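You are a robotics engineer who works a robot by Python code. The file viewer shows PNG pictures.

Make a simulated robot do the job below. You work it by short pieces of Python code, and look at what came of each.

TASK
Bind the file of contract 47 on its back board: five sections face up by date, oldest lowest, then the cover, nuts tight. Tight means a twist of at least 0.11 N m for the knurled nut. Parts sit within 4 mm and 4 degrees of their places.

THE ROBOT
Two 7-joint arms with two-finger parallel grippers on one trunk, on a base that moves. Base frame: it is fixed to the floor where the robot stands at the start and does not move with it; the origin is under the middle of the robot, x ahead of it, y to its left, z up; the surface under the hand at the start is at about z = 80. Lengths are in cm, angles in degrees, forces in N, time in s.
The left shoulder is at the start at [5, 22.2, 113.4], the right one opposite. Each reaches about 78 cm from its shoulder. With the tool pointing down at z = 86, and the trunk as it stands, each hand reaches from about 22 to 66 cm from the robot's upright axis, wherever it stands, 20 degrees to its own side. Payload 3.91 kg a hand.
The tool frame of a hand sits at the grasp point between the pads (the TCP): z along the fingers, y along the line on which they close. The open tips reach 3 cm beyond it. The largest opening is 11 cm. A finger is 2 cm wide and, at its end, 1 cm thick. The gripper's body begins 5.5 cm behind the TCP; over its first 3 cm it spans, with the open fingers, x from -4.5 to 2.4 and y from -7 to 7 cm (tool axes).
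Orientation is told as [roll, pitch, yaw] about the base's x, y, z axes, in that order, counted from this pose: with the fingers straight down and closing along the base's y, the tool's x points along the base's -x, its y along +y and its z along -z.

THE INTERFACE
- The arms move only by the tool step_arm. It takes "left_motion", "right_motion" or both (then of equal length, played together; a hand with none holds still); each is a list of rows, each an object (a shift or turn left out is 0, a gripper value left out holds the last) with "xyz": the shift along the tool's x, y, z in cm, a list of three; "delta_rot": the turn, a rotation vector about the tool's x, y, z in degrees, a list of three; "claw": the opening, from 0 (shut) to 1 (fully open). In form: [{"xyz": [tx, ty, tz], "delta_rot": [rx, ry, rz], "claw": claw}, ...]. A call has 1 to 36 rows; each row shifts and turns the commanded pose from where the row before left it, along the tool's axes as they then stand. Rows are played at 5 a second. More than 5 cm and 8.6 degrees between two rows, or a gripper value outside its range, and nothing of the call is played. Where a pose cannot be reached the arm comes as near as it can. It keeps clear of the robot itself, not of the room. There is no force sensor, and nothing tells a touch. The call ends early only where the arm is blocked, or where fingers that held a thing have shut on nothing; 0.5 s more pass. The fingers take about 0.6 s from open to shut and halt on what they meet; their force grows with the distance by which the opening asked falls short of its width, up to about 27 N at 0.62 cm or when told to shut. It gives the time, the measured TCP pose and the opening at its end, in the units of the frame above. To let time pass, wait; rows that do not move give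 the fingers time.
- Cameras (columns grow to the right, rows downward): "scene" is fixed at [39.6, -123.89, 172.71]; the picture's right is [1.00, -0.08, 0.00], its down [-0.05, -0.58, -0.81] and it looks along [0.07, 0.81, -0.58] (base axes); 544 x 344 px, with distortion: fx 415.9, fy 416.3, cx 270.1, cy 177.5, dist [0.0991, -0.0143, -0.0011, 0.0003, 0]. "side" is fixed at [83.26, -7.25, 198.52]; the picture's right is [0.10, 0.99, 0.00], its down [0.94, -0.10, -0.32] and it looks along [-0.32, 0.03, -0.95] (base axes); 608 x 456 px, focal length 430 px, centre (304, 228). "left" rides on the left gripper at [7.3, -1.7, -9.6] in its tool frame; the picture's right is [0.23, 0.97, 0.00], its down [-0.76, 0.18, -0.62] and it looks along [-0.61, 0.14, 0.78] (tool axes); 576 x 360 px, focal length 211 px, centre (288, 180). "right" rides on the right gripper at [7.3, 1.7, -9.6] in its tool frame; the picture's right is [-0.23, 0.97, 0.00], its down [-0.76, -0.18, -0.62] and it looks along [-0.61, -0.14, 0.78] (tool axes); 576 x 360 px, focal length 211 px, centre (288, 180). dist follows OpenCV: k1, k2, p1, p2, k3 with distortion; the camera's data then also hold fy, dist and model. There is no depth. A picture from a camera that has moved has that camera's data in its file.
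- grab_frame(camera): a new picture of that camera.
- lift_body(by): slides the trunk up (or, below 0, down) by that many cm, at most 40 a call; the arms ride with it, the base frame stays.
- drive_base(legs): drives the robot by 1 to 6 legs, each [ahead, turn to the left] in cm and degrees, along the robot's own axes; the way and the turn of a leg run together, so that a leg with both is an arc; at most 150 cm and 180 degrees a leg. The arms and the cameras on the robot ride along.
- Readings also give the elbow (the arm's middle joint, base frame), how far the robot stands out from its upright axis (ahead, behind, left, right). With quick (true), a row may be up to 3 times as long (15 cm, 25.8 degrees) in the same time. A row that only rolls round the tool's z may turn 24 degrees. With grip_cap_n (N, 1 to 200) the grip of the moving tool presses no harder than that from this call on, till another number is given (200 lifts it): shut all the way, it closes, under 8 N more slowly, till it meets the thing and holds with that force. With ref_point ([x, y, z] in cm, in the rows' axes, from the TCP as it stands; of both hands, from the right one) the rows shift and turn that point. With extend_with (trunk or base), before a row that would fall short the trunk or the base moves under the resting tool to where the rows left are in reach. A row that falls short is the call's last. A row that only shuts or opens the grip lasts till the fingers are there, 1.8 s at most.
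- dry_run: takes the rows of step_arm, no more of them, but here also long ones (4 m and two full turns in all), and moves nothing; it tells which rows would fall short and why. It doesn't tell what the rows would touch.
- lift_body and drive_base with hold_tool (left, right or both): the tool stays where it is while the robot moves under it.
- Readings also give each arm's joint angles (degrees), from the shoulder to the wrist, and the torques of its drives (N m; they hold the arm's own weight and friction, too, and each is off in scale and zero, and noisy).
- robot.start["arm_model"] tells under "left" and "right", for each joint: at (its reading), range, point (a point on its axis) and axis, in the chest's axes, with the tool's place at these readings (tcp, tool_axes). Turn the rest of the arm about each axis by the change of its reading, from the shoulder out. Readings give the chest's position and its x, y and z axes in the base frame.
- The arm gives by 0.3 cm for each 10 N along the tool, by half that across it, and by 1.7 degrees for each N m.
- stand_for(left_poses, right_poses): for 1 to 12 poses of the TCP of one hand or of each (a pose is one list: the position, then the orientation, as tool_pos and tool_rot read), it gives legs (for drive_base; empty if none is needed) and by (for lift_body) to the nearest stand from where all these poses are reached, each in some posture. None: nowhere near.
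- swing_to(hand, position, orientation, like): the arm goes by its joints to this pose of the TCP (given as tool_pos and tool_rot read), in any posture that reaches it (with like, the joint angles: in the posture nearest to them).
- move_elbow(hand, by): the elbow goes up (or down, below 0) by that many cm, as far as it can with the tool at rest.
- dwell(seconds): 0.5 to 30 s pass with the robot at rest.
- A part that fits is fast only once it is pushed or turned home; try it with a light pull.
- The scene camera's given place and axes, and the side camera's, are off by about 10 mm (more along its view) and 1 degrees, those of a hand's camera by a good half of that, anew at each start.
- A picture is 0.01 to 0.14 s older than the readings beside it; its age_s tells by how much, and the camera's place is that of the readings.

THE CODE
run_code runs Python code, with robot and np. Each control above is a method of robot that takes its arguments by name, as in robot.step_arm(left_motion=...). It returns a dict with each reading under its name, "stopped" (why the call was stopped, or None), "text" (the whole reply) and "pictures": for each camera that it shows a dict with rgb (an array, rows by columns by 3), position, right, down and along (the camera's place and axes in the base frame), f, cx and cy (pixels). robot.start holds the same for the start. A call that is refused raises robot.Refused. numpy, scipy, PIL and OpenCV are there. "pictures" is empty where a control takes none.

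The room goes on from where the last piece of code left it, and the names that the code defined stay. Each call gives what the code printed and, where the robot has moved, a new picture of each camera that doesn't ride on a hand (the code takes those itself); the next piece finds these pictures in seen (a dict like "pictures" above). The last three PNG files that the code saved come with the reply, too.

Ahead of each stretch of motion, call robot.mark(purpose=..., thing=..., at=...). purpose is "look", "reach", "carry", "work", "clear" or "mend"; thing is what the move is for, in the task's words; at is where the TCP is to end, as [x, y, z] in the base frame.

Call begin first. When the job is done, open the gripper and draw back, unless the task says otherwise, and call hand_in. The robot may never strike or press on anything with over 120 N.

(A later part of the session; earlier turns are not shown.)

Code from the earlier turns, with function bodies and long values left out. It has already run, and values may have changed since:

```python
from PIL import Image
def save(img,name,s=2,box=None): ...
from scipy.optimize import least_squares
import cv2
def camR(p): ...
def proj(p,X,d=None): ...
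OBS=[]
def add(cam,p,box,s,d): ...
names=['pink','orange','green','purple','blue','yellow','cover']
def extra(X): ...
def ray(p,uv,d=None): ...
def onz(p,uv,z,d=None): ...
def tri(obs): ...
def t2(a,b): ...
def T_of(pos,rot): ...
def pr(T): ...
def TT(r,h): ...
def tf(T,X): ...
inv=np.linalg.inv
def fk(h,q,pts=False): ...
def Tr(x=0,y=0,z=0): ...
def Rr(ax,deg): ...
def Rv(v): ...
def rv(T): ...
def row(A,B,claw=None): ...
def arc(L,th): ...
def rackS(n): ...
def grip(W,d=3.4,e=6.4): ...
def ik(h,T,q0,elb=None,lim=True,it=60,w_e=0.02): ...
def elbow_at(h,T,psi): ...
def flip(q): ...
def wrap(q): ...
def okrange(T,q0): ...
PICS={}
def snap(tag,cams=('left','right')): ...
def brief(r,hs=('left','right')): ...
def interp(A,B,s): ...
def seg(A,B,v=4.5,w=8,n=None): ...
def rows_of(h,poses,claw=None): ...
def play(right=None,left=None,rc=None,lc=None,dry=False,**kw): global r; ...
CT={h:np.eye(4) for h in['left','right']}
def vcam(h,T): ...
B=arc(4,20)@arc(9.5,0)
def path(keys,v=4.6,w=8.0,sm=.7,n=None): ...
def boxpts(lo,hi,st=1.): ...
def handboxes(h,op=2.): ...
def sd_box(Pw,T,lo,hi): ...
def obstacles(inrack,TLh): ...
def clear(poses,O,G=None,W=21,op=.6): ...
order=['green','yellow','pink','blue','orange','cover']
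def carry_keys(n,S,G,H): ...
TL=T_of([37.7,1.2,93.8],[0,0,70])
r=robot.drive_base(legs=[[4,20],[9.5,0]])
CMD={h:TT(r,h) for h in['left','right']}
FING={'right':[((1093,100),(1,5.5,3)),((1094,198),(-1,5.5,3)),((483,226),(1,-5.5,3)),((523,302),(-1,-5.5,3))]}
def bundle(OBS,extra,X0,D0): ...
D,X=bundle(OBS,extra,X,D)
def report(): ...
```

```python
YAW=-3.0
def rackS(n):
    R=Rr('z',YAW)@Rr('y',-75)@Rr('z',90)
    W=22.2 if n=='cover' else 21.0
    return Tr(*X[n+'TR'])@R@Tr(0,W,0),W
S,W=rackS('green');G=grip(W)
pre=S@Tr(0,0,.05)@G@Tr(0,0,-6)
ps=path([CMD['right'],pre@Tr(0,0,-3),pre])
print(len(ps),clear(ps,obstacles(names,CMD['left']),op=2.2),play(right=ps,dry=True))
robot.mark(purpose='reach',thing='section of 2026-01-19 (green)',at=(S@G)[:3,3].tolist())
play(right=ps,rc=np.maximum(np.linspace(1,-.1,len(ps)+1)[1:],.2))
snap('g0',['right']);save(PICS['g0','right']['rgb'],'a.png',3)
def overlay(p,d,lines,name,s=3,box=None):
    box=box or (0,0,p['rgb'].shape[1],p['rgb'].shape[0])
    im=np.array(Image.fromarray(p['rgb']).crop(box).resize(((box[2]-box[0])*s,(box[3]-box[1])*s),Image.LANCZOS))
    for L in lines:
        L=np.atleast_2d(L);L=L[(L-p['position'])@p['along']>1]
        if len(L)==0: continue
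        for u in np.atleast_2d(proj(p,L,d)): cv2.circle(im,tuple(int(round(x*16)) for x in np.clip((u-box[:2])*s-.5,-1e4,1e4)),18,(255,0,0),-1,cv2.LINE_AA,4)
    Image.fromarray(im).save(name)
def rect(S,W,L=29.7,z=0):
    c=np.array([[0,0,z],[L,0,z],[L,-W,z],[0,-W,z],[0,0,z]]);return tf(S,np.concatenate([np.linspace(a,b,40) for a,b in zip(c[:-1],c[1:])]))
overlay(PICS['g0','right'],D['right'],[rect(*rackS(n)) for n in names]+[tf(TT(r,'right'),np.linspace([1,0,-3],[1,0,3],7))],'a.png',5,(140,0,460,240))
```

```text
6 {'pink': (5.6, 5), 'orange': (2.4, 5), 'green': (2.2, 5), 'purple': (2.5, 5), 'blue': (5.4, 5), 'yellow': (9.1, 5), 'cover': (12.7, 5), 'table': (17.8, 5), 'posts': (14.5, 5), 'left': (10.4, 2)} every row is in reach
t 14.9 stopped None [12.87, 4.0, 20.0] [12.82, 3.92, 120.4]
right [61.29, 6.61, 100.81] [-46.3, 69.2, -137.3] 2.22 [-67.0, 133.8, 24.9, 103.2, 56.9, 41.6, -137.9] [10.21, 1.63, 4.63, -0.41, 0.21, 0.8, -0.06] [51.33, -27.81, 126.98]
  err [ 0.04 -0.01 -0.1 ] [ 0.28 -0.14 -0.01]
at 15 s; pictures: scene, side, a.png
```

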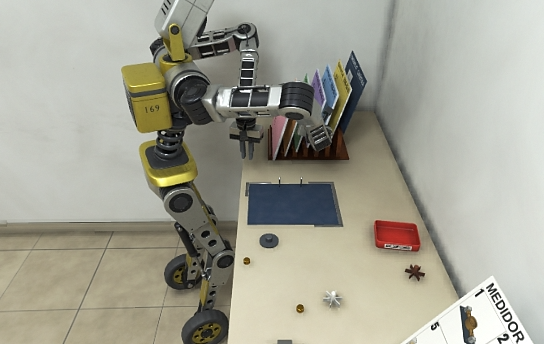

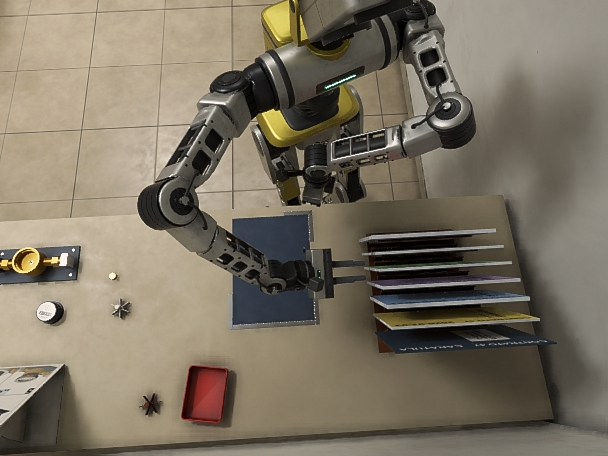

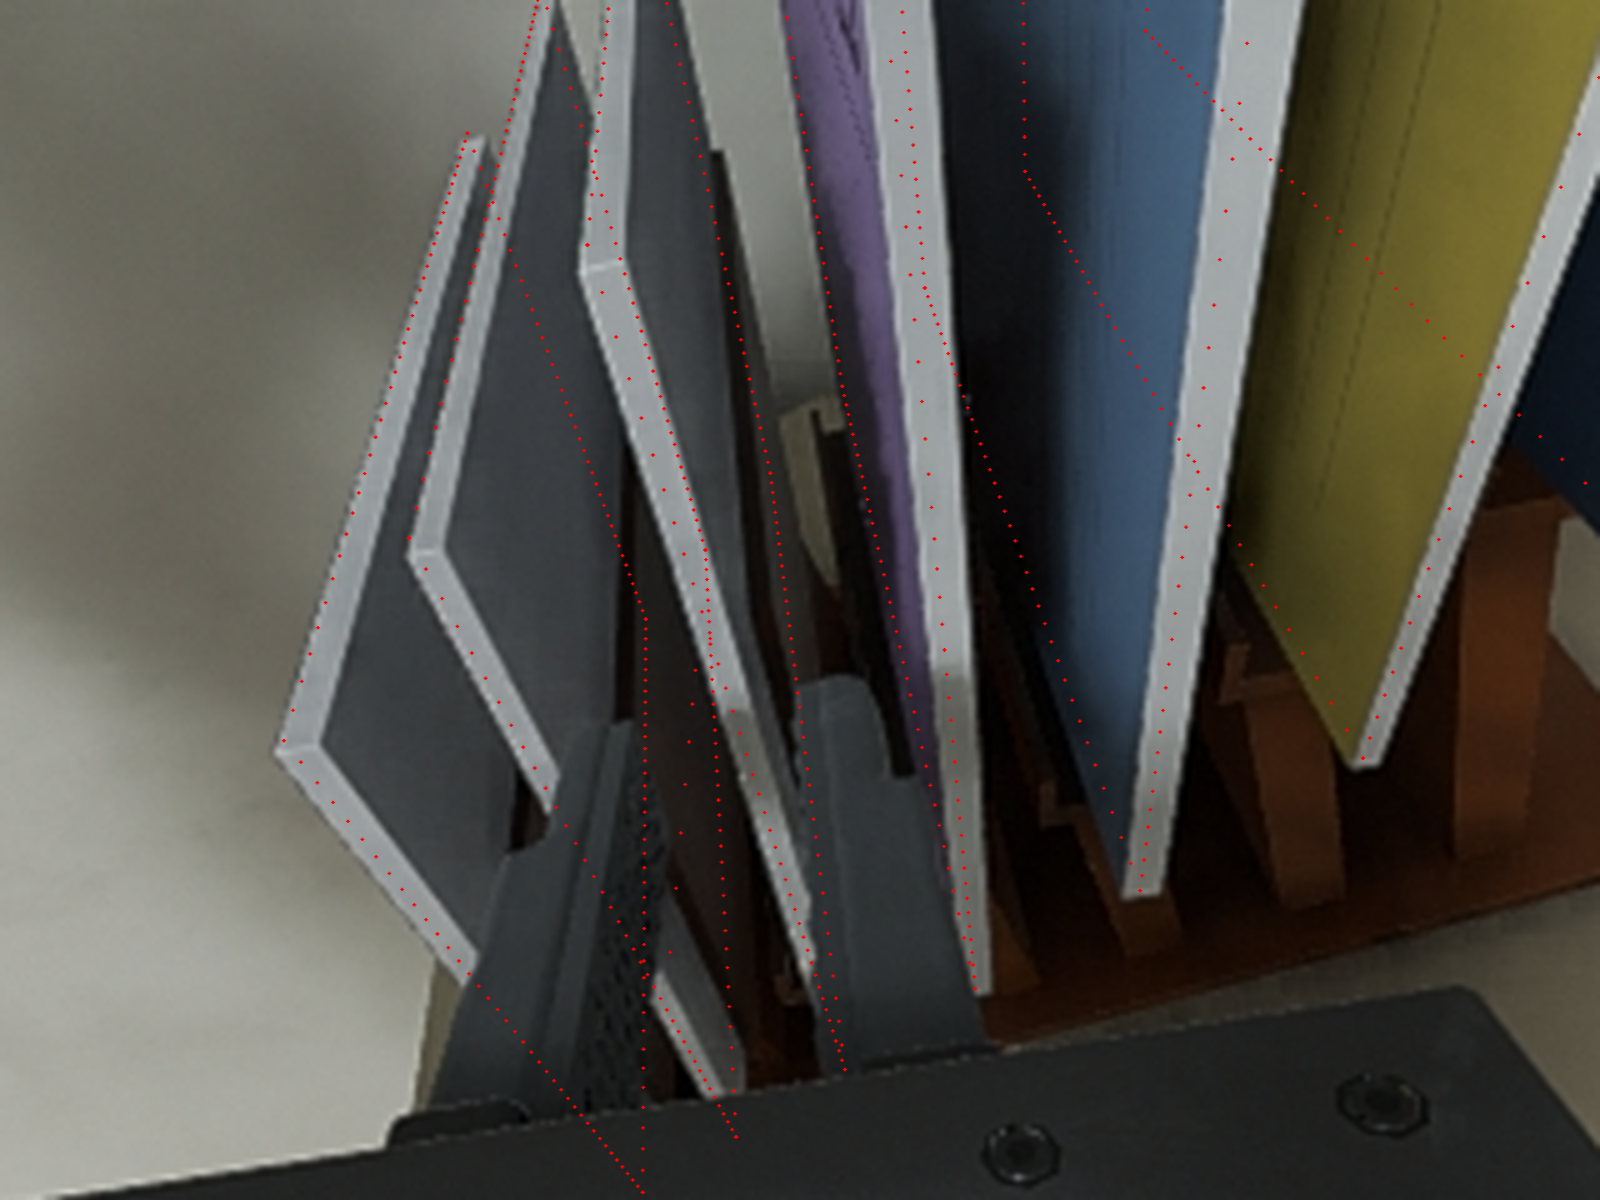

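```python
add('right',PICS['g0','right'],(140,0),5,dict(pinkTL=(474,137),pinkTR=(297,748),orangeTR=(423,553),greenTR=(601,266),purpleBR=(981,994),blueBR=(1142,896),yellowBR=(1363,768)))
def extra2(X):
    e=[(np.linalg.norm(X[n+'TL']-X[n+'TR'])-29.68)/.12 for n in names[:6]]+[(np.linalg.norm(X[n+'BR']-X[n+'TR'])-21)/.1 for n in names[:6]]
    return np.r_[extra(X),e,(X['p1t'][2]-X['p2t'][2])/.03,(np.linalg.norm(X['p1t']-X['p2t'])-8)/.05]
D,X=bundle(OBS,extra2,X,D);print(D);report()
for uv,x in FING['right']: print(np.array([90,100])+np.array(uv)/4,proj(vcam('right',np.eye(4)),x,D['right']))
BYAW=-3.3
PM=(X['p1t']+X['p2t'])/2
S,W=rackS('green');G=grip(W)
HOLE=np.array([14.85,-1.2,0])
def hover(G,hole,dz,t): return Tr(*PM)@Rr('z',BYAW)@Tr(0,0,.35+dz+t/2)@Tr(*-hole)@G
def carry_keys(n,S,G,H):
    i=names.index(n);up=[6,5,4,3,3,3,3][i];c=n=='cover'
    K1=S@Tr(-.3,-2.4,.4)@G;K1b=S@Tr(-9,-up+.5,.6+3*c)@G;K2=S@Tr(-34,-up,.8+6*c)@G
    K3=Tr(1.5,-3.5,1.5)@interp(K2,H,.3);K4=Tr(1,-2.5,2)@interp(K2,H,.7)
    return [S@G,K1,K1b,K2,K3,K4,H]
for j,n in enumerate(order):
    S_,W_=rackS(n);G_=grip(W_);ks=carry_keys(n,S_,G_,hover(G_,HOLE,2,.55));ps=path(ks[1:])
    print(n,len(ps),clear(ps,obstacles(order[j+1:]+['purple'],CMD['left']),G_,W_))
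    if j==0: print(play(right=[ks[0],ks[1]]+ps+[hover(G_,HOLE,-3,.55),hover(G_,HOLE,-3,.55)@Tr(0,0,-5)],dry=True))
```

```text
([('side', 0.18), ('scene', 0.28), ('right', 0.32), ('left', 0.52), ('right', 0.2), ('right', 0.19), ('left', 0.38), ('left', 0.05), ('left', 0.42), ('right', 0.42), ('right', 0.23)], array([[-0.  , -0.  , -0.  , -0.  , -0.  , -0.  ],
       [-0.  , -0.  , -0.  , -0.  , -0.  , -0.  ],
       [ 0.04,  0.  ,  0.  , -0.01,  0.05, -0.01],
       [ 0.01,  0.02,  0.04, -0.04, -0.06,  0.02],
       [ 0.07,  0.03, -0.  ,  0.01,  0.01,  0.09],
       [ 0.01,  0.08,  0.07,  0.03,  0.  ,  0.01],
       [ 0.02, -0.02,  0.02,  0.01,  0.02,  0.  ],
       [-0.04,  0.02, -0.02, -0.  , -0.02, -0.01],
       [ 0.02, -0.  , -0.03,  0.03,  0.05,  0.  ],
       [-0.05, -0.01, -0.03,  0.01, -0.07, -0.02],
       [-0.04, -0.1 , -0.04, -0.03, -0.02, -0.06]]))
sd [0.12 0.14 0.16 0.17 0.15 0.15 0.13 0.1  0.16 0.1  0.09 0.15]
{'scene': array([-0.7 , -0.47, -3.29, -0.52, -1.05, -0.45]), 'side': array([-0.13, -0.09,  0.13,  0.18,  0.28,  0.56]), 'left': array([ 0.39,  0.35,  0.5 , -0.  , -0.18,  0.32]), 'right': array([ 0.4 ,  0.31, -1.14,  0.34, -0.37, -0.23])}
BFL [68.82 -2.69 80.09]; BFR [ 67.62 -24.74  80.06]; BNL [38.42 -0.88 80.11]; BNR [ 37.18 -22.95  80.08]; RFR [79.3  13.3  80.21]; RNL [47.67 39.87 80.49]; RNR [46.3  15.15 80.23]; TFL [100.26  54.43  79.67]; TNL [38.49 58.02 79.66]; blueBR [66.1  11.7  89.22]; blueTL [ 73.15  41.   109.53]; blueTR [ 71.58  11.39 109.55]; coverBR [75.09 10.69 93.45]; coverTL [ 82.56  40.7  114.93]; coverTR [ 80.92  10.23 114.96]; greenBR [57.4  12.15 85.3 ]; greenTL [ 64.45  41.53 105.47]; greenTR [ 62.87  11.89 105.55]; knob [ 43.88 -31.19  81.65]; n1 [ 36.66 -39.48  80.87]; n2 [ 50.58 -57.09  80.87]; orangeBR [53.02 12.45 83.3 ];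 orangeTL [ 60.07  41.75 103.55]; orangeTR [ 58.47  12.05 103.6 ]; p1b [49.56 -3.29 80.12]; p1t [49.54 -3.36 84.14]; p2b [57.56 -3.77 80.15]; p2t [57.52 -3.82 84.12]; pinkBR [48.41 12.64 81.48]; pinkTL [ 55.52  41.85 101.65]; pinkTR [ 53.98  12.28 101.67]; purpleBR [61.8  11.91 87.28]; purpleTL [ 68.81  41.24 107.51]; purpleTR [ 67.22  11.68 107.56]; yellowBR [70.62 11.38 91.26]; yellowTL [ 77.69  40.74 111.52]; yellowTR [ 76.11  11.14 111.54]; 
pink [20.95 29.62 15.43 -2.99]
orange [21.02 29.74 15.03 -3.09]
green [20.98 29.68 15.1  -3.06]
purple [20.99 29.6  14.95 -3.07]
blue [21.06 29.66 15.08 -3.04]
yellow [21.01 29.65 15.15 -3.06]
cover [22.3  30.52 15.18 -3.07]
[363.25 125.  ] [359.94 122.62]
[363.5 149.5] [360.59 148.05]
[210.75 156.5 ] [210.28 153.82]
[220.75 175.5 ] [221.33 174.65]
green 23 {'yellow': (6.9, 15), 'pink': (5.5, 0), 'blue': (4.6, 13), 'orange': (1.6, 0), 'cover': (9.3, 16), 'purple': (2.5, 0), 'table': (1.4, 22), 'posts': (2.3, 22), 'left': (4.0, 21)}
right hand would fall short: row 1 (row 1: joint 1, 2 at its end (1 is at the shoulder); short by 2.4 cm and 0.0 degrees; another posture of the arm reaches the last pose; with extend_with the robot looks for a place from which the rows are in reach)
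yellow 23 {'pink': (14.6, 21), 'blue': (1.8, 0), 'orange': (13.3, 9), 'cover': (2.3, 0), 'purple': (5.5, 0), 'table': (1.4, 22), 'posts': (2.3, 22), 'left': (3.9, 21)}
pink 23 {'blue': (6.6, 15), 'orange': (2.6, 0), 'cover': (11.2, 17), 'purple': (4.8, 14), 'table': (1.4, 22), 'posts': (2.3, 22), 'left': (2.3, 0)}
blue 23 {'orange': (9.7, 0), 'cover': (6.0, 0), 'purple': (1.6, 0), 'table': (1.4, 22), 'posts': (2.3, 22), 'left': (4.0, 21)}
orange 23 {'cover': (10.3, 17), 'purple': (4.1, 13), 'table': (1.4, 22), 'posts': (2.3, 22), 'left': (4.0, 21)}
cover 23 {'purple': (4.4, 6), 'table': (1.4, 22), 'posts': (2.3, 22), 'left': (3.8, 21)}
at 15 s; pictures: scene, side
```

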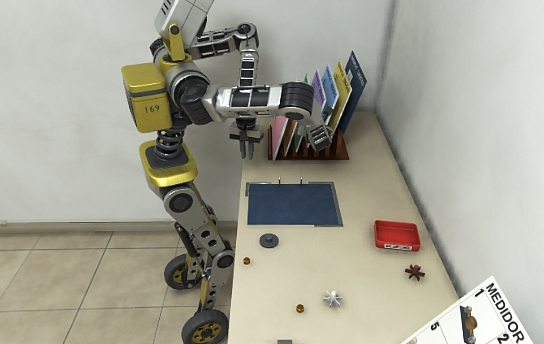

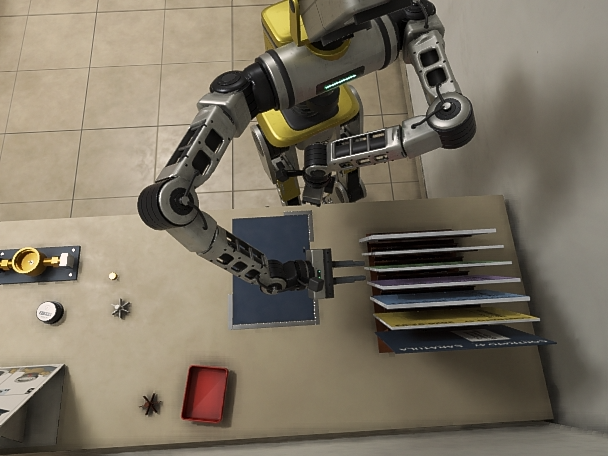

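```python
def sim(h,poses,q,Bc,T0):
    qs=[];A=T0;errs=[];el=[]
    for T in poses:
        for U in seg(A,T,1.5,3): q,e,p=ik(h,inv(Bc)@U,q,it=12)
        qs.append(q);errs.append(e);el.append(tf(Bc,p[3]));A=T
    return np.array(qs),np.array(errs),np.array(el)
BC=Tr(12.8,3.92,120.38)@Rr('z',20)
T0=T_of([55.92,-6.03,115.08],[-0.8,77.0,-102.8])
qs,e,el=sim('right',path([T0,pre@Tr(0,0,-3),pre]),[-37.9,72.3,43.8,129.9,-46.7,39.6,-51.2],BC,T0);print(qs,e)
T0=T_of([44.15,25.61,124.87],[0,0,0])
qs,e,el=sim('left',path([T0,inv(B)@TL]),[118.6,46.0,-86.4,85.4,-70.7,115.,-135.6],Tr(0,0,120.35),T0);print(qs[-1],e[-1])
```

```text
[[ -35.78   76.69   36.28  127.79  -42.13   35.94  -56.31]
 [ -26.76   91.93   13.69  122.93  -13.08   27.88  -83.37]
 [ -52.29  105.49   28.57  116.87   16.35   28.82 -109.46]
 [ -66.    114.29   36.3   110.04   27.23   31.88 -117.67]
 [ -66.    126.33   30.09  105.15   45.57   37.05 -130.45]
 [ -66.    132.74   26.44  103.32   54.6    40.29 -135.97]] [0.   0.   0.   0.16 1.21 1.15]
[  94.8   -12.62 -107.3   106.29  -90.58   71.08  -11.69] 2.011076854353926e-05
at 15 s; pictures: none, as the robot has not moved
```

```python
q0=np.array(r['right_joint angles']);O=obstacles(names,CMD['left'])
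S,W=rackS('green');G=grip(W)
for back in[6,10]:
  Tt=S@G@Tr(0,0,-back)
  for psi in[-80,-60,-40,-20,0]:
    Tc=inv(BC)@Tt;q=ik('right',Tc,[30,40,-30,110,-80,50,-30],elbow_at('right',Tc,psi)[0])[0]
    Ts=[BC@fk('right',q0+(q-q0)*s) for s in np.linspace(0,1,11)]
    c=clear(Ts,O,op=2.2)
    print(back,psi,q.round(),Ts[5][:3,3]-Ts[0][:3,3],min(c.values()),c['left'])
for psi in[-80,-60,-40]:
    Tt=S@G@Tr(0,0,-6);Tc=inv(BC)@Tt;q=ik('right',Tc,[30,40,-30,110,-80,50,-30],elbow_at('right',Tc,psi)[0])[0];A=Tt
    for j,n in enumerate(order[:3]):
        S_,W_=rackS(n);G_=grip(W_);ks=carry_keys(n,S_,G_,hover(G_,HOLE,2,.55))
        ps=path([A,ks[0]@Tr(0,0,-9),ks[0]]) if j else [ks[0]]
        qs,e,el=sim('right',ps,q,BC,A);q=qs[-1];print(psi,n,'grip',q.round(),qs[:,1].max().round(),e.max().round(1),el[-1].round())
        ps=[ks[1]]+path(ks[1:])+[hover(G_,HOLE,-3,.55),hover(G_,HOLE,-3,.55)@Tr(0,0,-5)]
        qs,e,el=sim('right',ps,q,BC,ks[0]);q=qs[-1];A=ps[-1];print(psi,n,'place',q.round(),qs[:,1].max().round(),e.max().round(1),el[-1].round())
```

```text
6 -80 [ 15.  16.   4. 103. -95.  81. -41.] [ -2.19 -18.46   5.39] (2.3, 10) (10.8, 0)
6 -60 [ 16.  31.  -9. 103. -83.  66. -42.] [ -0.56 -17.69   3.99] (2.3, 10) (10.8, 0)
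6 -40 [ 22.  46. -25. 103. -68.  50. -46.] [  1.32 -17.71   2.8 ] (2.3, 10) (10.8, 0)
6 -20 [ 37.  58. -50. 103. -47.  37. -59.] [  3.41 -19.15   2.12] (2.3, 10) (10.8, 0)
6 0 [ 67.  64. -90. 103. -13.  29. -84.] [  5.34 -22.35   2.  ] (2.3, 10) (10.8, 0)
10 -80 [ 14.  20.   9. 104. -91.  85. -41.] [ -2.53 -18.27   7.47] (2.4, 0) (10.8, 0)
10 -60 [ 13.  35.  -3. 104. -79.  69. -43.] [ -0.88 -17.26   5.91] (2.4, 0) (10.8, 0)
10 -40 [ 17.  50. -18. 104. -64.  54. -49.] [  0.95 -16.98   4.53] (2.4, 0) (10.8, 0)
10 -20 [ 31.  64. -43. 104. -43.  41. -62.] [  3.   -18.26   3.73] (2.4, 0) (10.8, 0)
10 0 [ 68.  70. -90. 104. -12.  34. -85.] [  4.95 -22.43   3.63] (2.4, 0) (10.8, 0)
-80 green grip [  18.   11.   -2.   99. -102.   76.  -42.] 11.0 0.0 [ 37. -17.  93.]
-80 green place [-60. -23.  26. 101. -28.  59. -63.] 36.0 0.6 [ -0. -13. 105.]
-80 yellow grip [ 49.  26. -25.  65. -76.  68. -51.] 41.0 0.0 [ 50. -20. 104.]
-80 yellow place [-60. -23.  26. 101. -28.  59. -63.] 59.0 0.1 [ -0. -13. 105.]
-80 pink grip [  4.  24. -17. 113. -98.  56. -40.] 31.0 0.0 [ 32. -25.  93.]
-80 pink place [-60. -23.  26. 101. -28.  59. -63.] 40.0 0.1 [ -0. -13. 105.]
-60 green grip [ 20.  25. -16.  99. -90.  61. -41.] 25.0 0.0 [ 40. -23.  96.]
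-60 green place [-60. -23.  26. 101. -28.  59. -63.] 47.0 0.2 [ -0. -13. 105.]
-60 yellow grip [ 49.  26. -25.  65. -76.  68. -51.] 41.0 0.0 [ 50. -20. 104.]
-60 yellow place [-60. -23.  26. 101. -28.  59. -63.] 59.0 0.1 [ -0. -13. 105.]
-60 pink grip [  4.  24. -17. 113. -98.  56. -40.] 31.0 0.0 [ 32. -25.  93.]
-60 pink place [-60. -23.  26. 101. -28.  59. -63.] 40.0 0.1 [ -0. -13. 105.]
-40 green grip [ 27.  38. -33.  99. -76.  46. -43.] 38.0 0.0 [ 43. -27. 100.]
-40 green place [-61. -21.  24. 101. -25.  58. -65.] 63.0 0.0 [ -0. -14. 105.]
-40 yellow grip [ 50.  28. -28.  65. -74.  66. -51.] 43.0 0.0 [ 50. -20. 104.]
-40 yellow place [-60. -23.  26. 101. -28.  59. -63.] 62.0 0.0 [ -0. -13. 105.]
-40 pink grip [  4.  24. -17. 113. -98.  56. -40.] 31.0 0.0 [ 32. -25.  93.]
-40 pink place [-60. -23.  26. 101. -28.  59. -63.] 40.0 0.1 [ -0. -13. 105.]
at 15 s; pictures: none, as the robot has not moved
```

```python
Tt=S@G@Tr(0,0,-9);Tc=inv(BC)@Tt;q=ik('right',Tc,[30,40,-30,110,-80,50,-30],elbow_at('right',Tc,-48)[0])[0]
pos,rot=pr(Tt)
robot.mark(purpose='mend',thing='arm posture at its joint limit before the green section',at=pos.tolist())
r=robot.swing_to(hand='right',position=pos.tolist(),orientation=rot.tolist(),like=q.tolist());brief(r);print(q)
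CMD['right']=TT(r,'right');print(inv(Tt)@CMD['right'])
ks=carry_keys('green',S,G,hover(G,HOLE,2,.55));ps=path(ks[1:])
print(play(right=[ks[0],ks[1]]+ps+[hover(G,HOLE,-3,.55),hover(G,HOLE,-3,.55)@Tr(0,0,-5)],dry=True))
```

```text
t 18.5 stopped None [12.87, 4.0, 20.0] [12.82, 3.93, 120.37]
left [38.02, 1.12, 93.84] [0.2, 0.0, 70.1] 1.69 [101.8, -15.1, -111.5, 105.5, -84.8, 63.5, -12.8] [9.57, 1.82, 5.37, -0.55, 0.02, -0.01, 0.03] [39.34, 27.38, 125.59]
right [61.43, 3.75, 101.69] [-45.3, 68.7, -136.5] 2.22 [21.8, 55.2, -28.2, 104.5, -57.9, 47.1, -51.9] [7.69, 5.44, 5.57, 3.01, 0.6, -0.34, -0.05] [41.24, -34.72, 104.75]
[ 15.49  43.35 -13.18 104.03 -71.29  58.94 -45.27]
[[ 1.   -0.   -0.    0.07]
 [ 0.    1.    0.    0.02]
 [ 0.   -0.    1.   -0.03]
 [ 0.    0.    0.    1.  ]]
every row is in reach
at 18 s; pictures: scene, side
```

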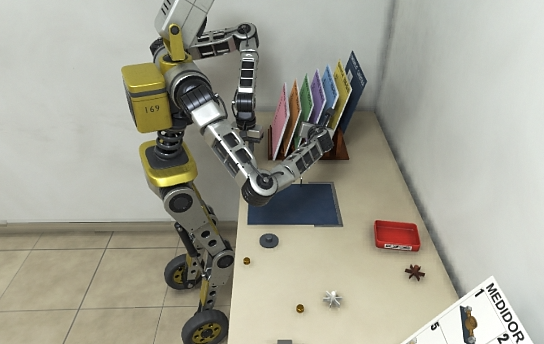

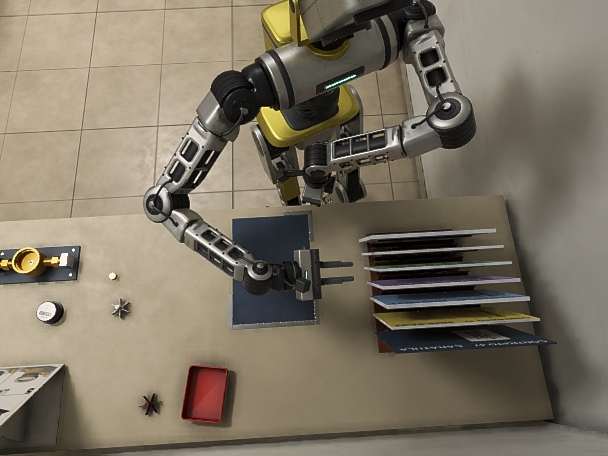

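```python
Tg=S@Tr(0,0,.05)@G
robot.mark(purpose='reach',thing='section of 2026-01-19 (green)',at=Tg[:3,3].tolist())
ps=path([CMD['right'],Tg],v=3.5)
play(right=ps+[Tg],rc=[.2]*len(ps)+[0])
snap('g1',['right'])
overlay(PICS['g1','right'],D['right'],[rect(*rackS(n)) for n in names[2:3]],'a.png',4,(120,0,480,240))
```

```text
t 24.8 stopped None [12.87, 4.0, 20.0] [12.99, 3.97, 120.49]
right [61.47, 12.55, 99.34] [-46.1, 69.5, -137.7] 1.05 [30.8, 42.4, -39.8, 99.5, -70.7, 40.4, -45.2] [7.46, 2.53, 3.8, 5.88, 1.02, 0.78, 0.0] [43.87, -29.03, 101.54]
  err [ 0.28  0.07 -0.04] [ 0.43 -0.41 -0.59]
at 25 s; pictures: scene, side, a.png
```

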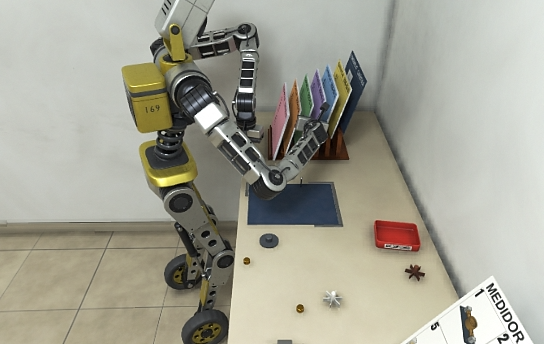

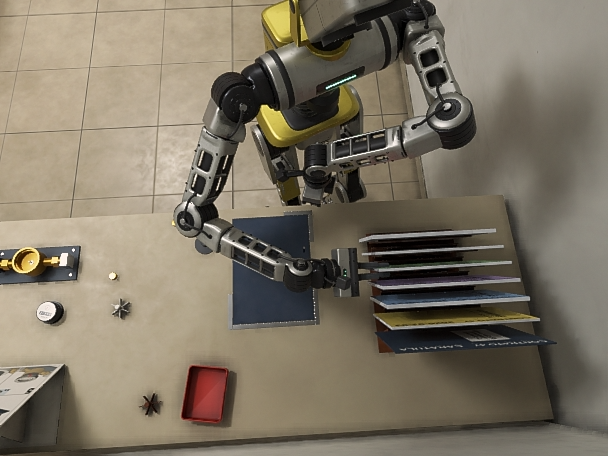

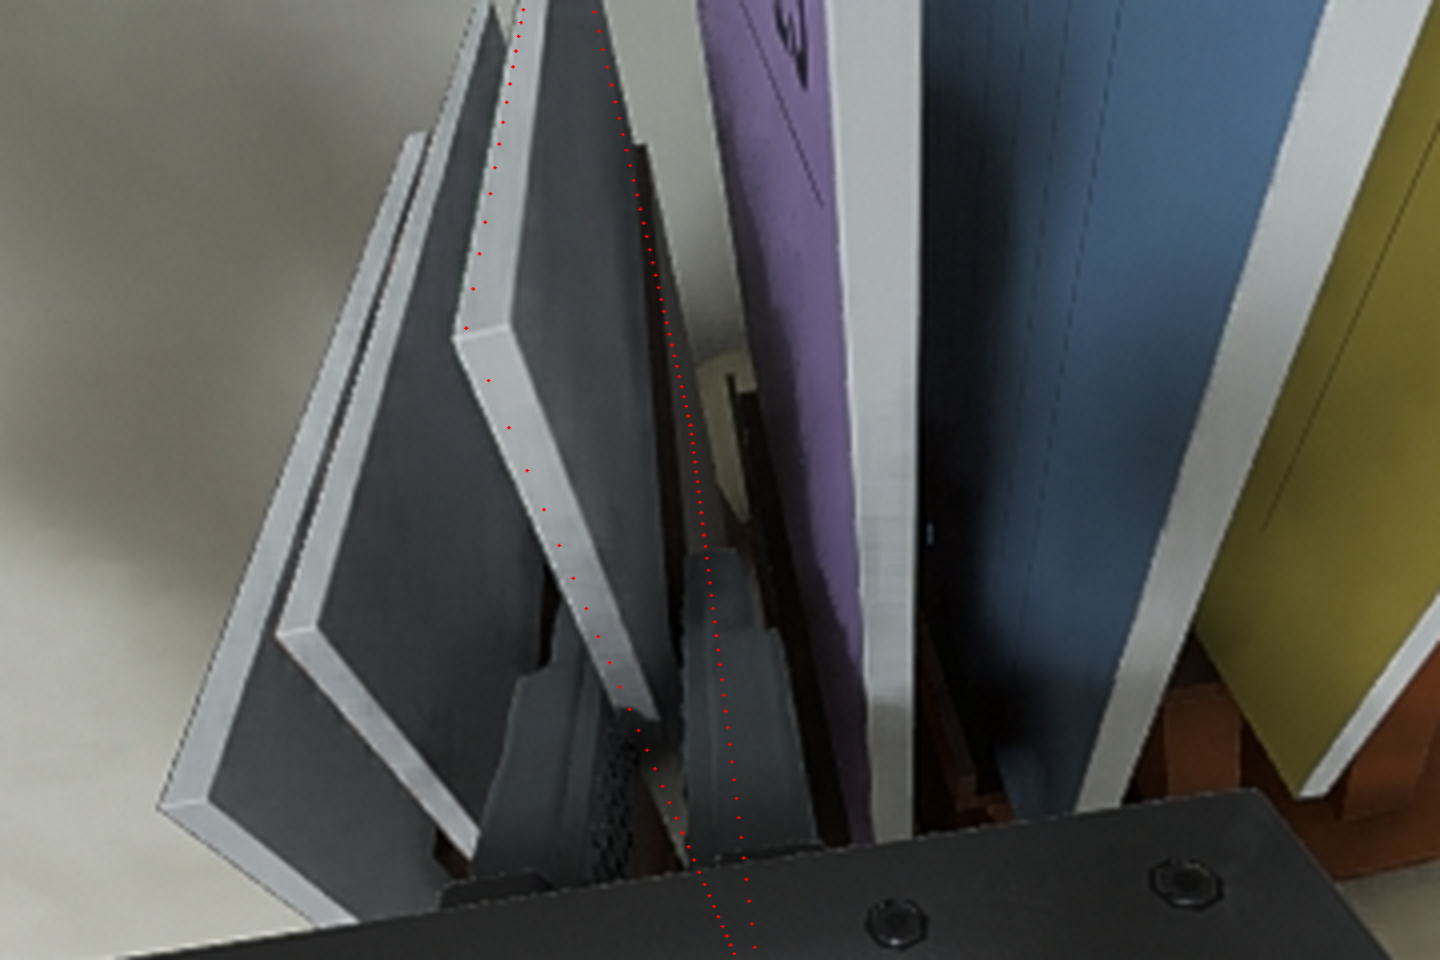

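```python
def inS(tag,c,uv,S,ax,val):
    o,v=ray(PICS[tag,c],uv,D[c]);o=tf(inv(S),o);v=v@S[:3,:3];return np.squeeze(o+v*((val-o[ax])/v[:,ax])[:,None])
print(tf(inv(S),[X['RNR'],X['RNL'],X['RFR']]))
print(inS('g0','right',np.array([140,0])+np.array([(709,151),(722,150)])/5,S,0,27.2))
print(inS('g1','right',np.array([120,0])+np.array([(633,145),(647,143)])/4,S,0,27.2))
def gam(img,g=.5): return (255*(img/255.)**g).astype(np.uint8)
save(gam(PICS['g0','right']['rgb']),'a.png',6,(210,10,400,230));save(gam(PICS['g1','right']['rgb']),'b.png',6,(200,20,390,240));save(gam(PICS['drv','right']['rgb']),'c.png',10,(245,110,385,225))
```

```text
[[  2.39   7.79   9.59]
 [ 27.14   7.52   9.58]
 [  2.26  -0.75 -22.34]]
[[ 27.2  -13.33  -0.38]
 [ 27.2  -13.26  -0.81]]
[[ 27.2  -13.3   -0.42]
 [ 27.2  -13.24  -0.92]]
at 25 s; pictures: a.png, b.png, c.png
```

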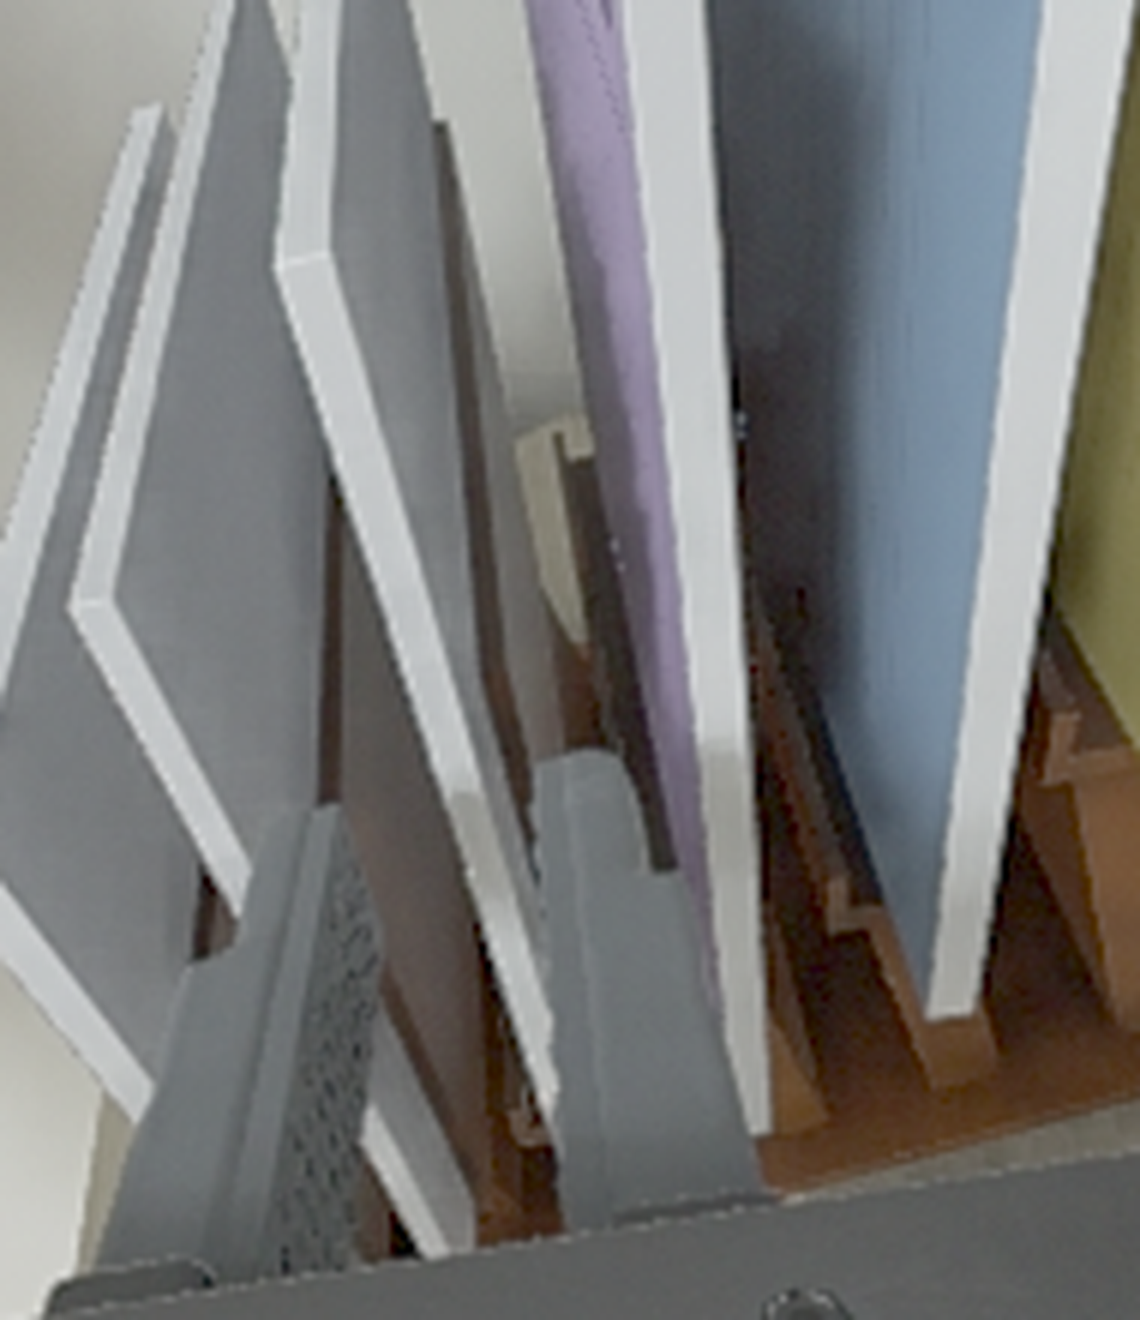

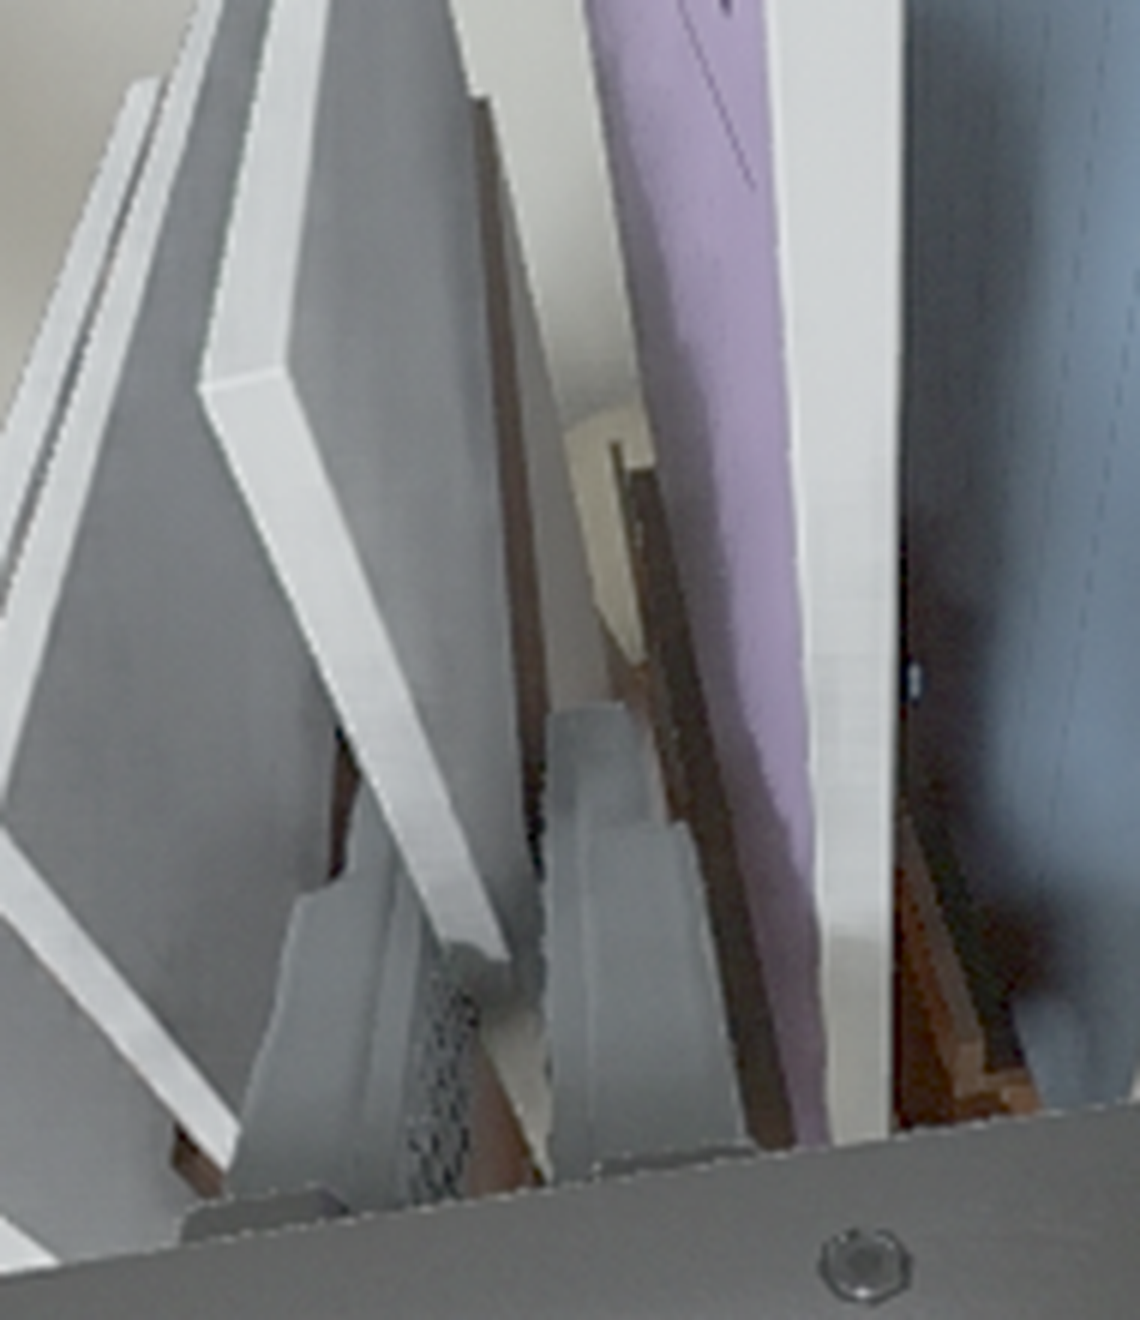

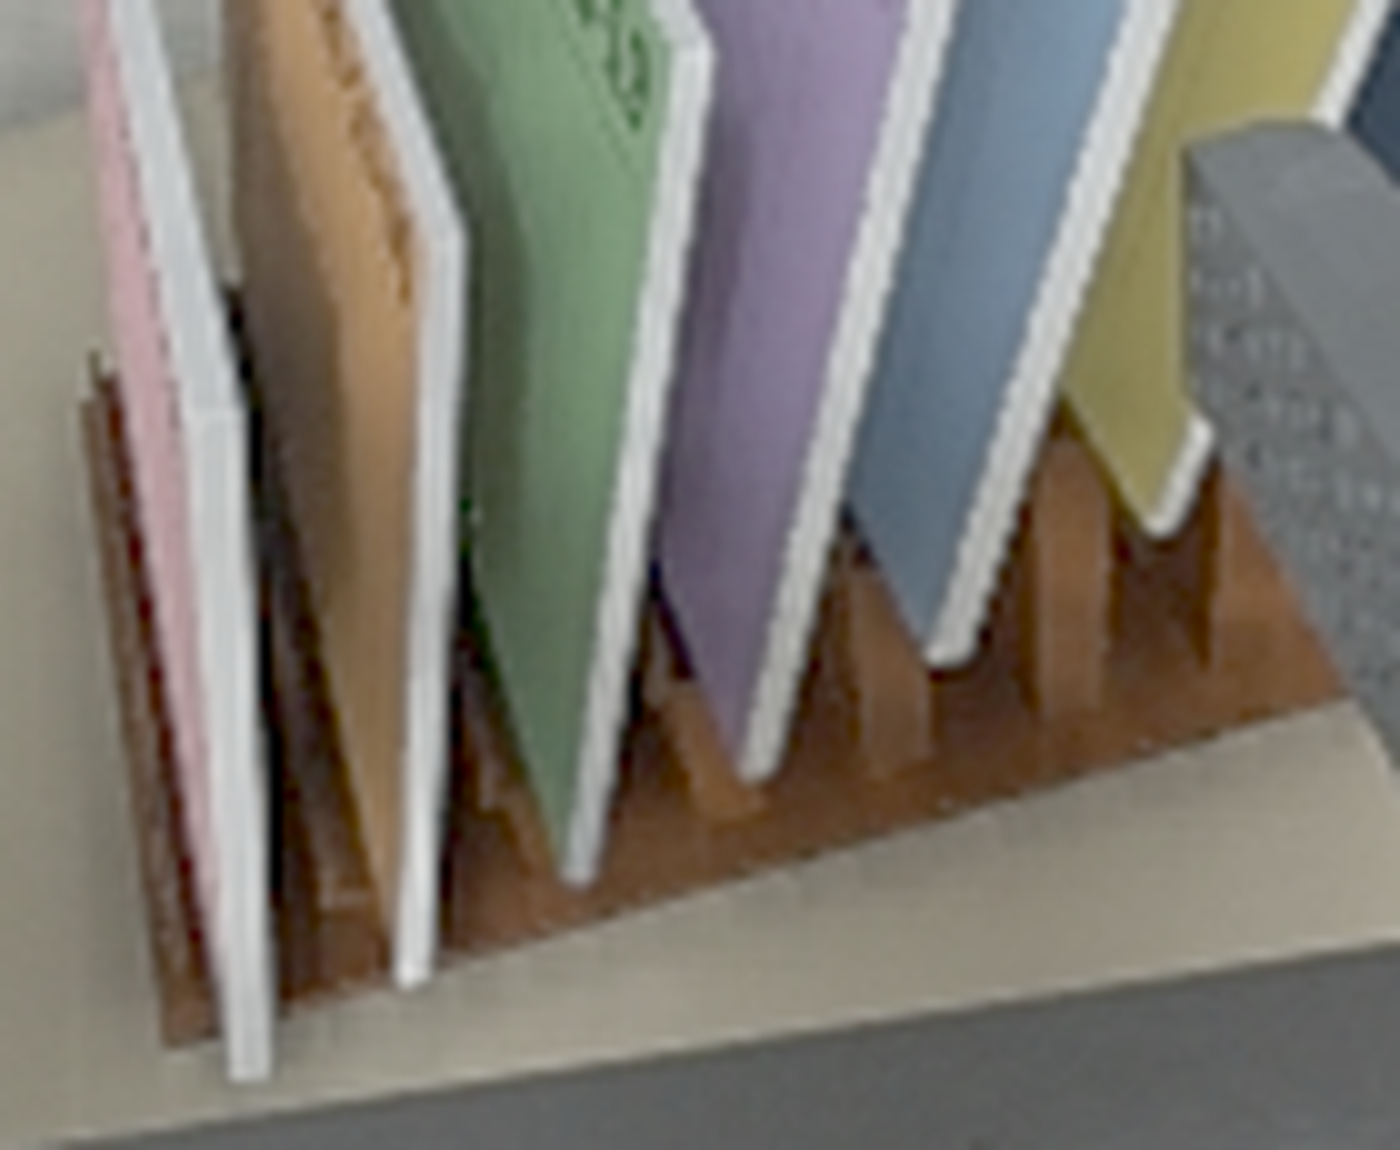

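```python
G=grip(W,e=4.9);Tg2=S@Tr(0,0,.1)@G
robot.mark(purpose='mend',thing='section of 2026-01-19 (green)',at=Tg2[:3,3].tolist())
play(right=[Tg,Tg2,Tg2],rc=[.21,.21,0])
snap('g2',['right'])
overlay(PICS['g2','right'],D['right'],[rect(*rackS(n)) for n in names[1:4]],'a.png',4,(120,0,480,240))
```

```text
t 27.9 stopped None [12.88, 4.0, 20.0] [12.9, 3.97, 120.38]
right [61.52, 12.56, 100.88] [-45.8, 69.4, -137.0] 0.58 [32.7, 43.1, -40.0, 100.5, -70.9, 41.2, -42.8] [7.76, 2.38, 3.83, 3.19, 0.51, 0.31, -0.09] [44.45, -28.91, 102.17]
  err [-0.01  0.1   0.04] [ 0.28 -0.41 -0.17]
at 28 s; pictures: scene, side, a.png
```

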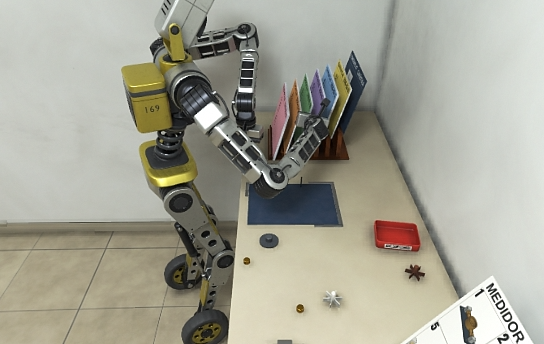

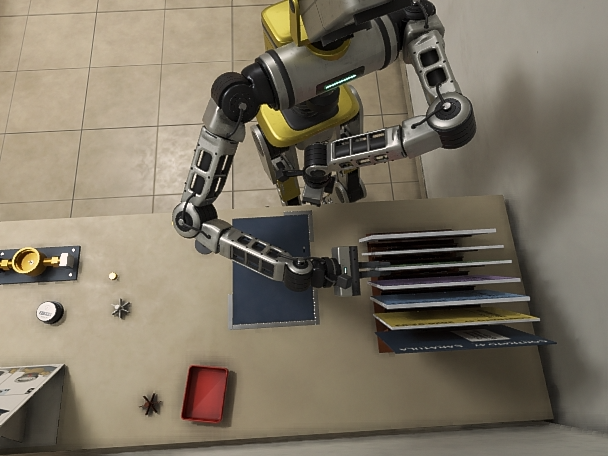

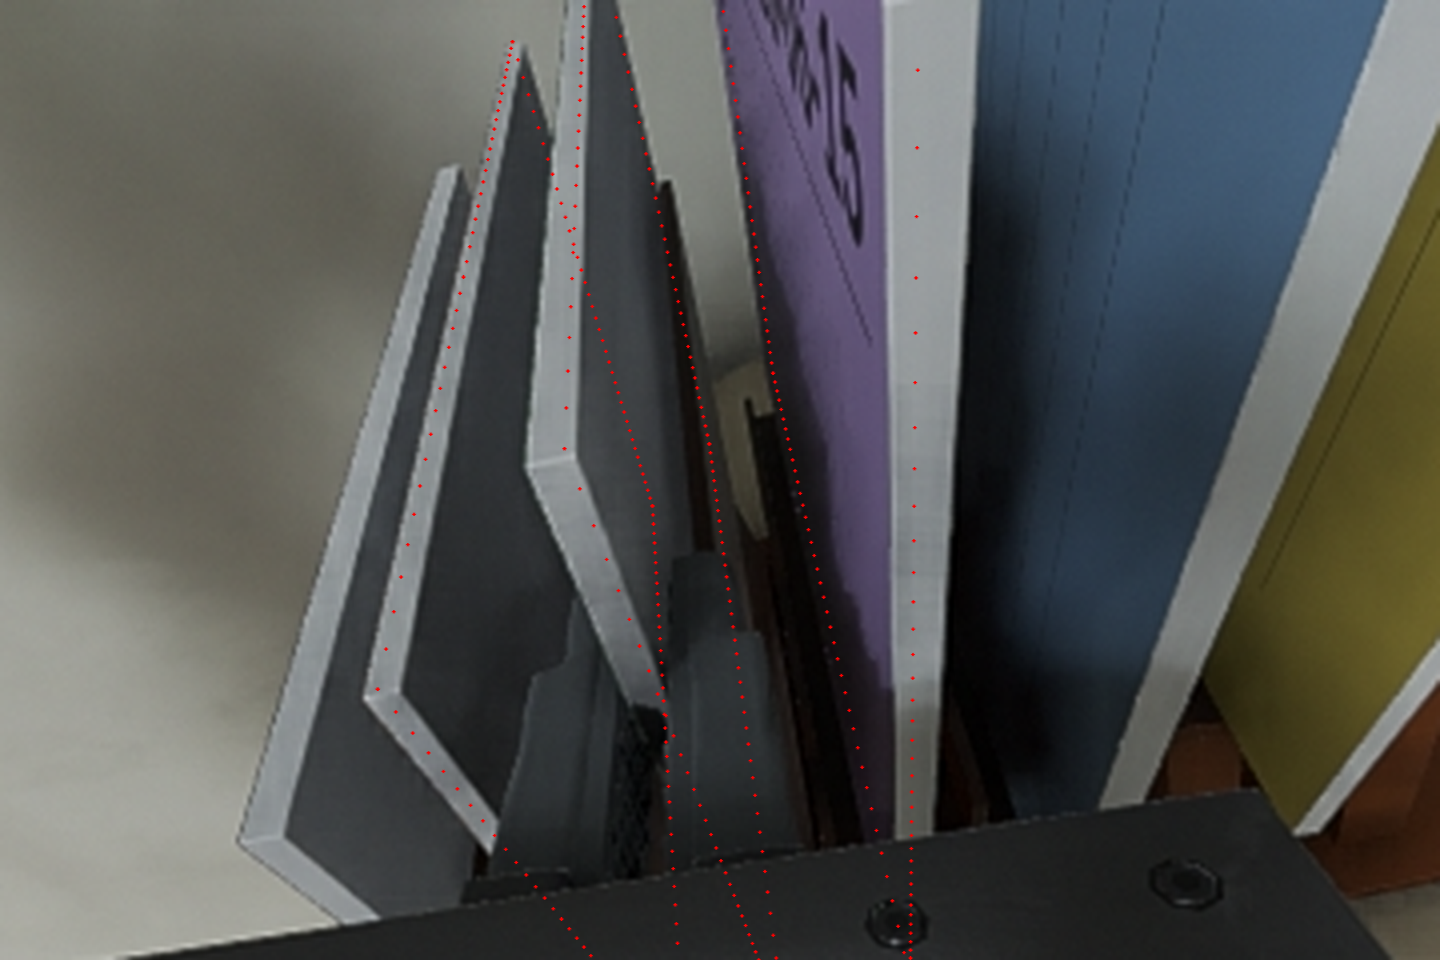

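```python
ks=carry_keys('green',S,G,hover(G,HOLE,2,.6))
robot.mark(purpose='carry',thing='section of 2026-01-19 (green)',at=hover(G,HOLE,-2.8,.6)[:3,3].tolist())
play(right=seg(CMD['right'],ks[1],n=2))
snap('g3',['right'])
overlay(PICS['g3','right'],D['right'],[rect(TT(r,'right')@inv(G),W)],'a.png',4,(120,0,480,240))
```

```text
t 28.8 stopped None [12.87, 4.0, 20.0] [12.93, 3.98, 120.37]
right [61.75, 12.26, 103.02] [-45.0, 68.7, -135.8] 0.58 [35.7, 44.6, -40.0, 101.8, -71.2, 42.7, -38.5] [8.94, 1.98, 6.76, 3.82, 1.05, -1.17, -0.11] [45.41, -29.16, 103.57]
  err [-0.1   0.11 -0.22] [-0.4  -0.1   0.28]
at 29 s; pictures: scene, side, a.png
```

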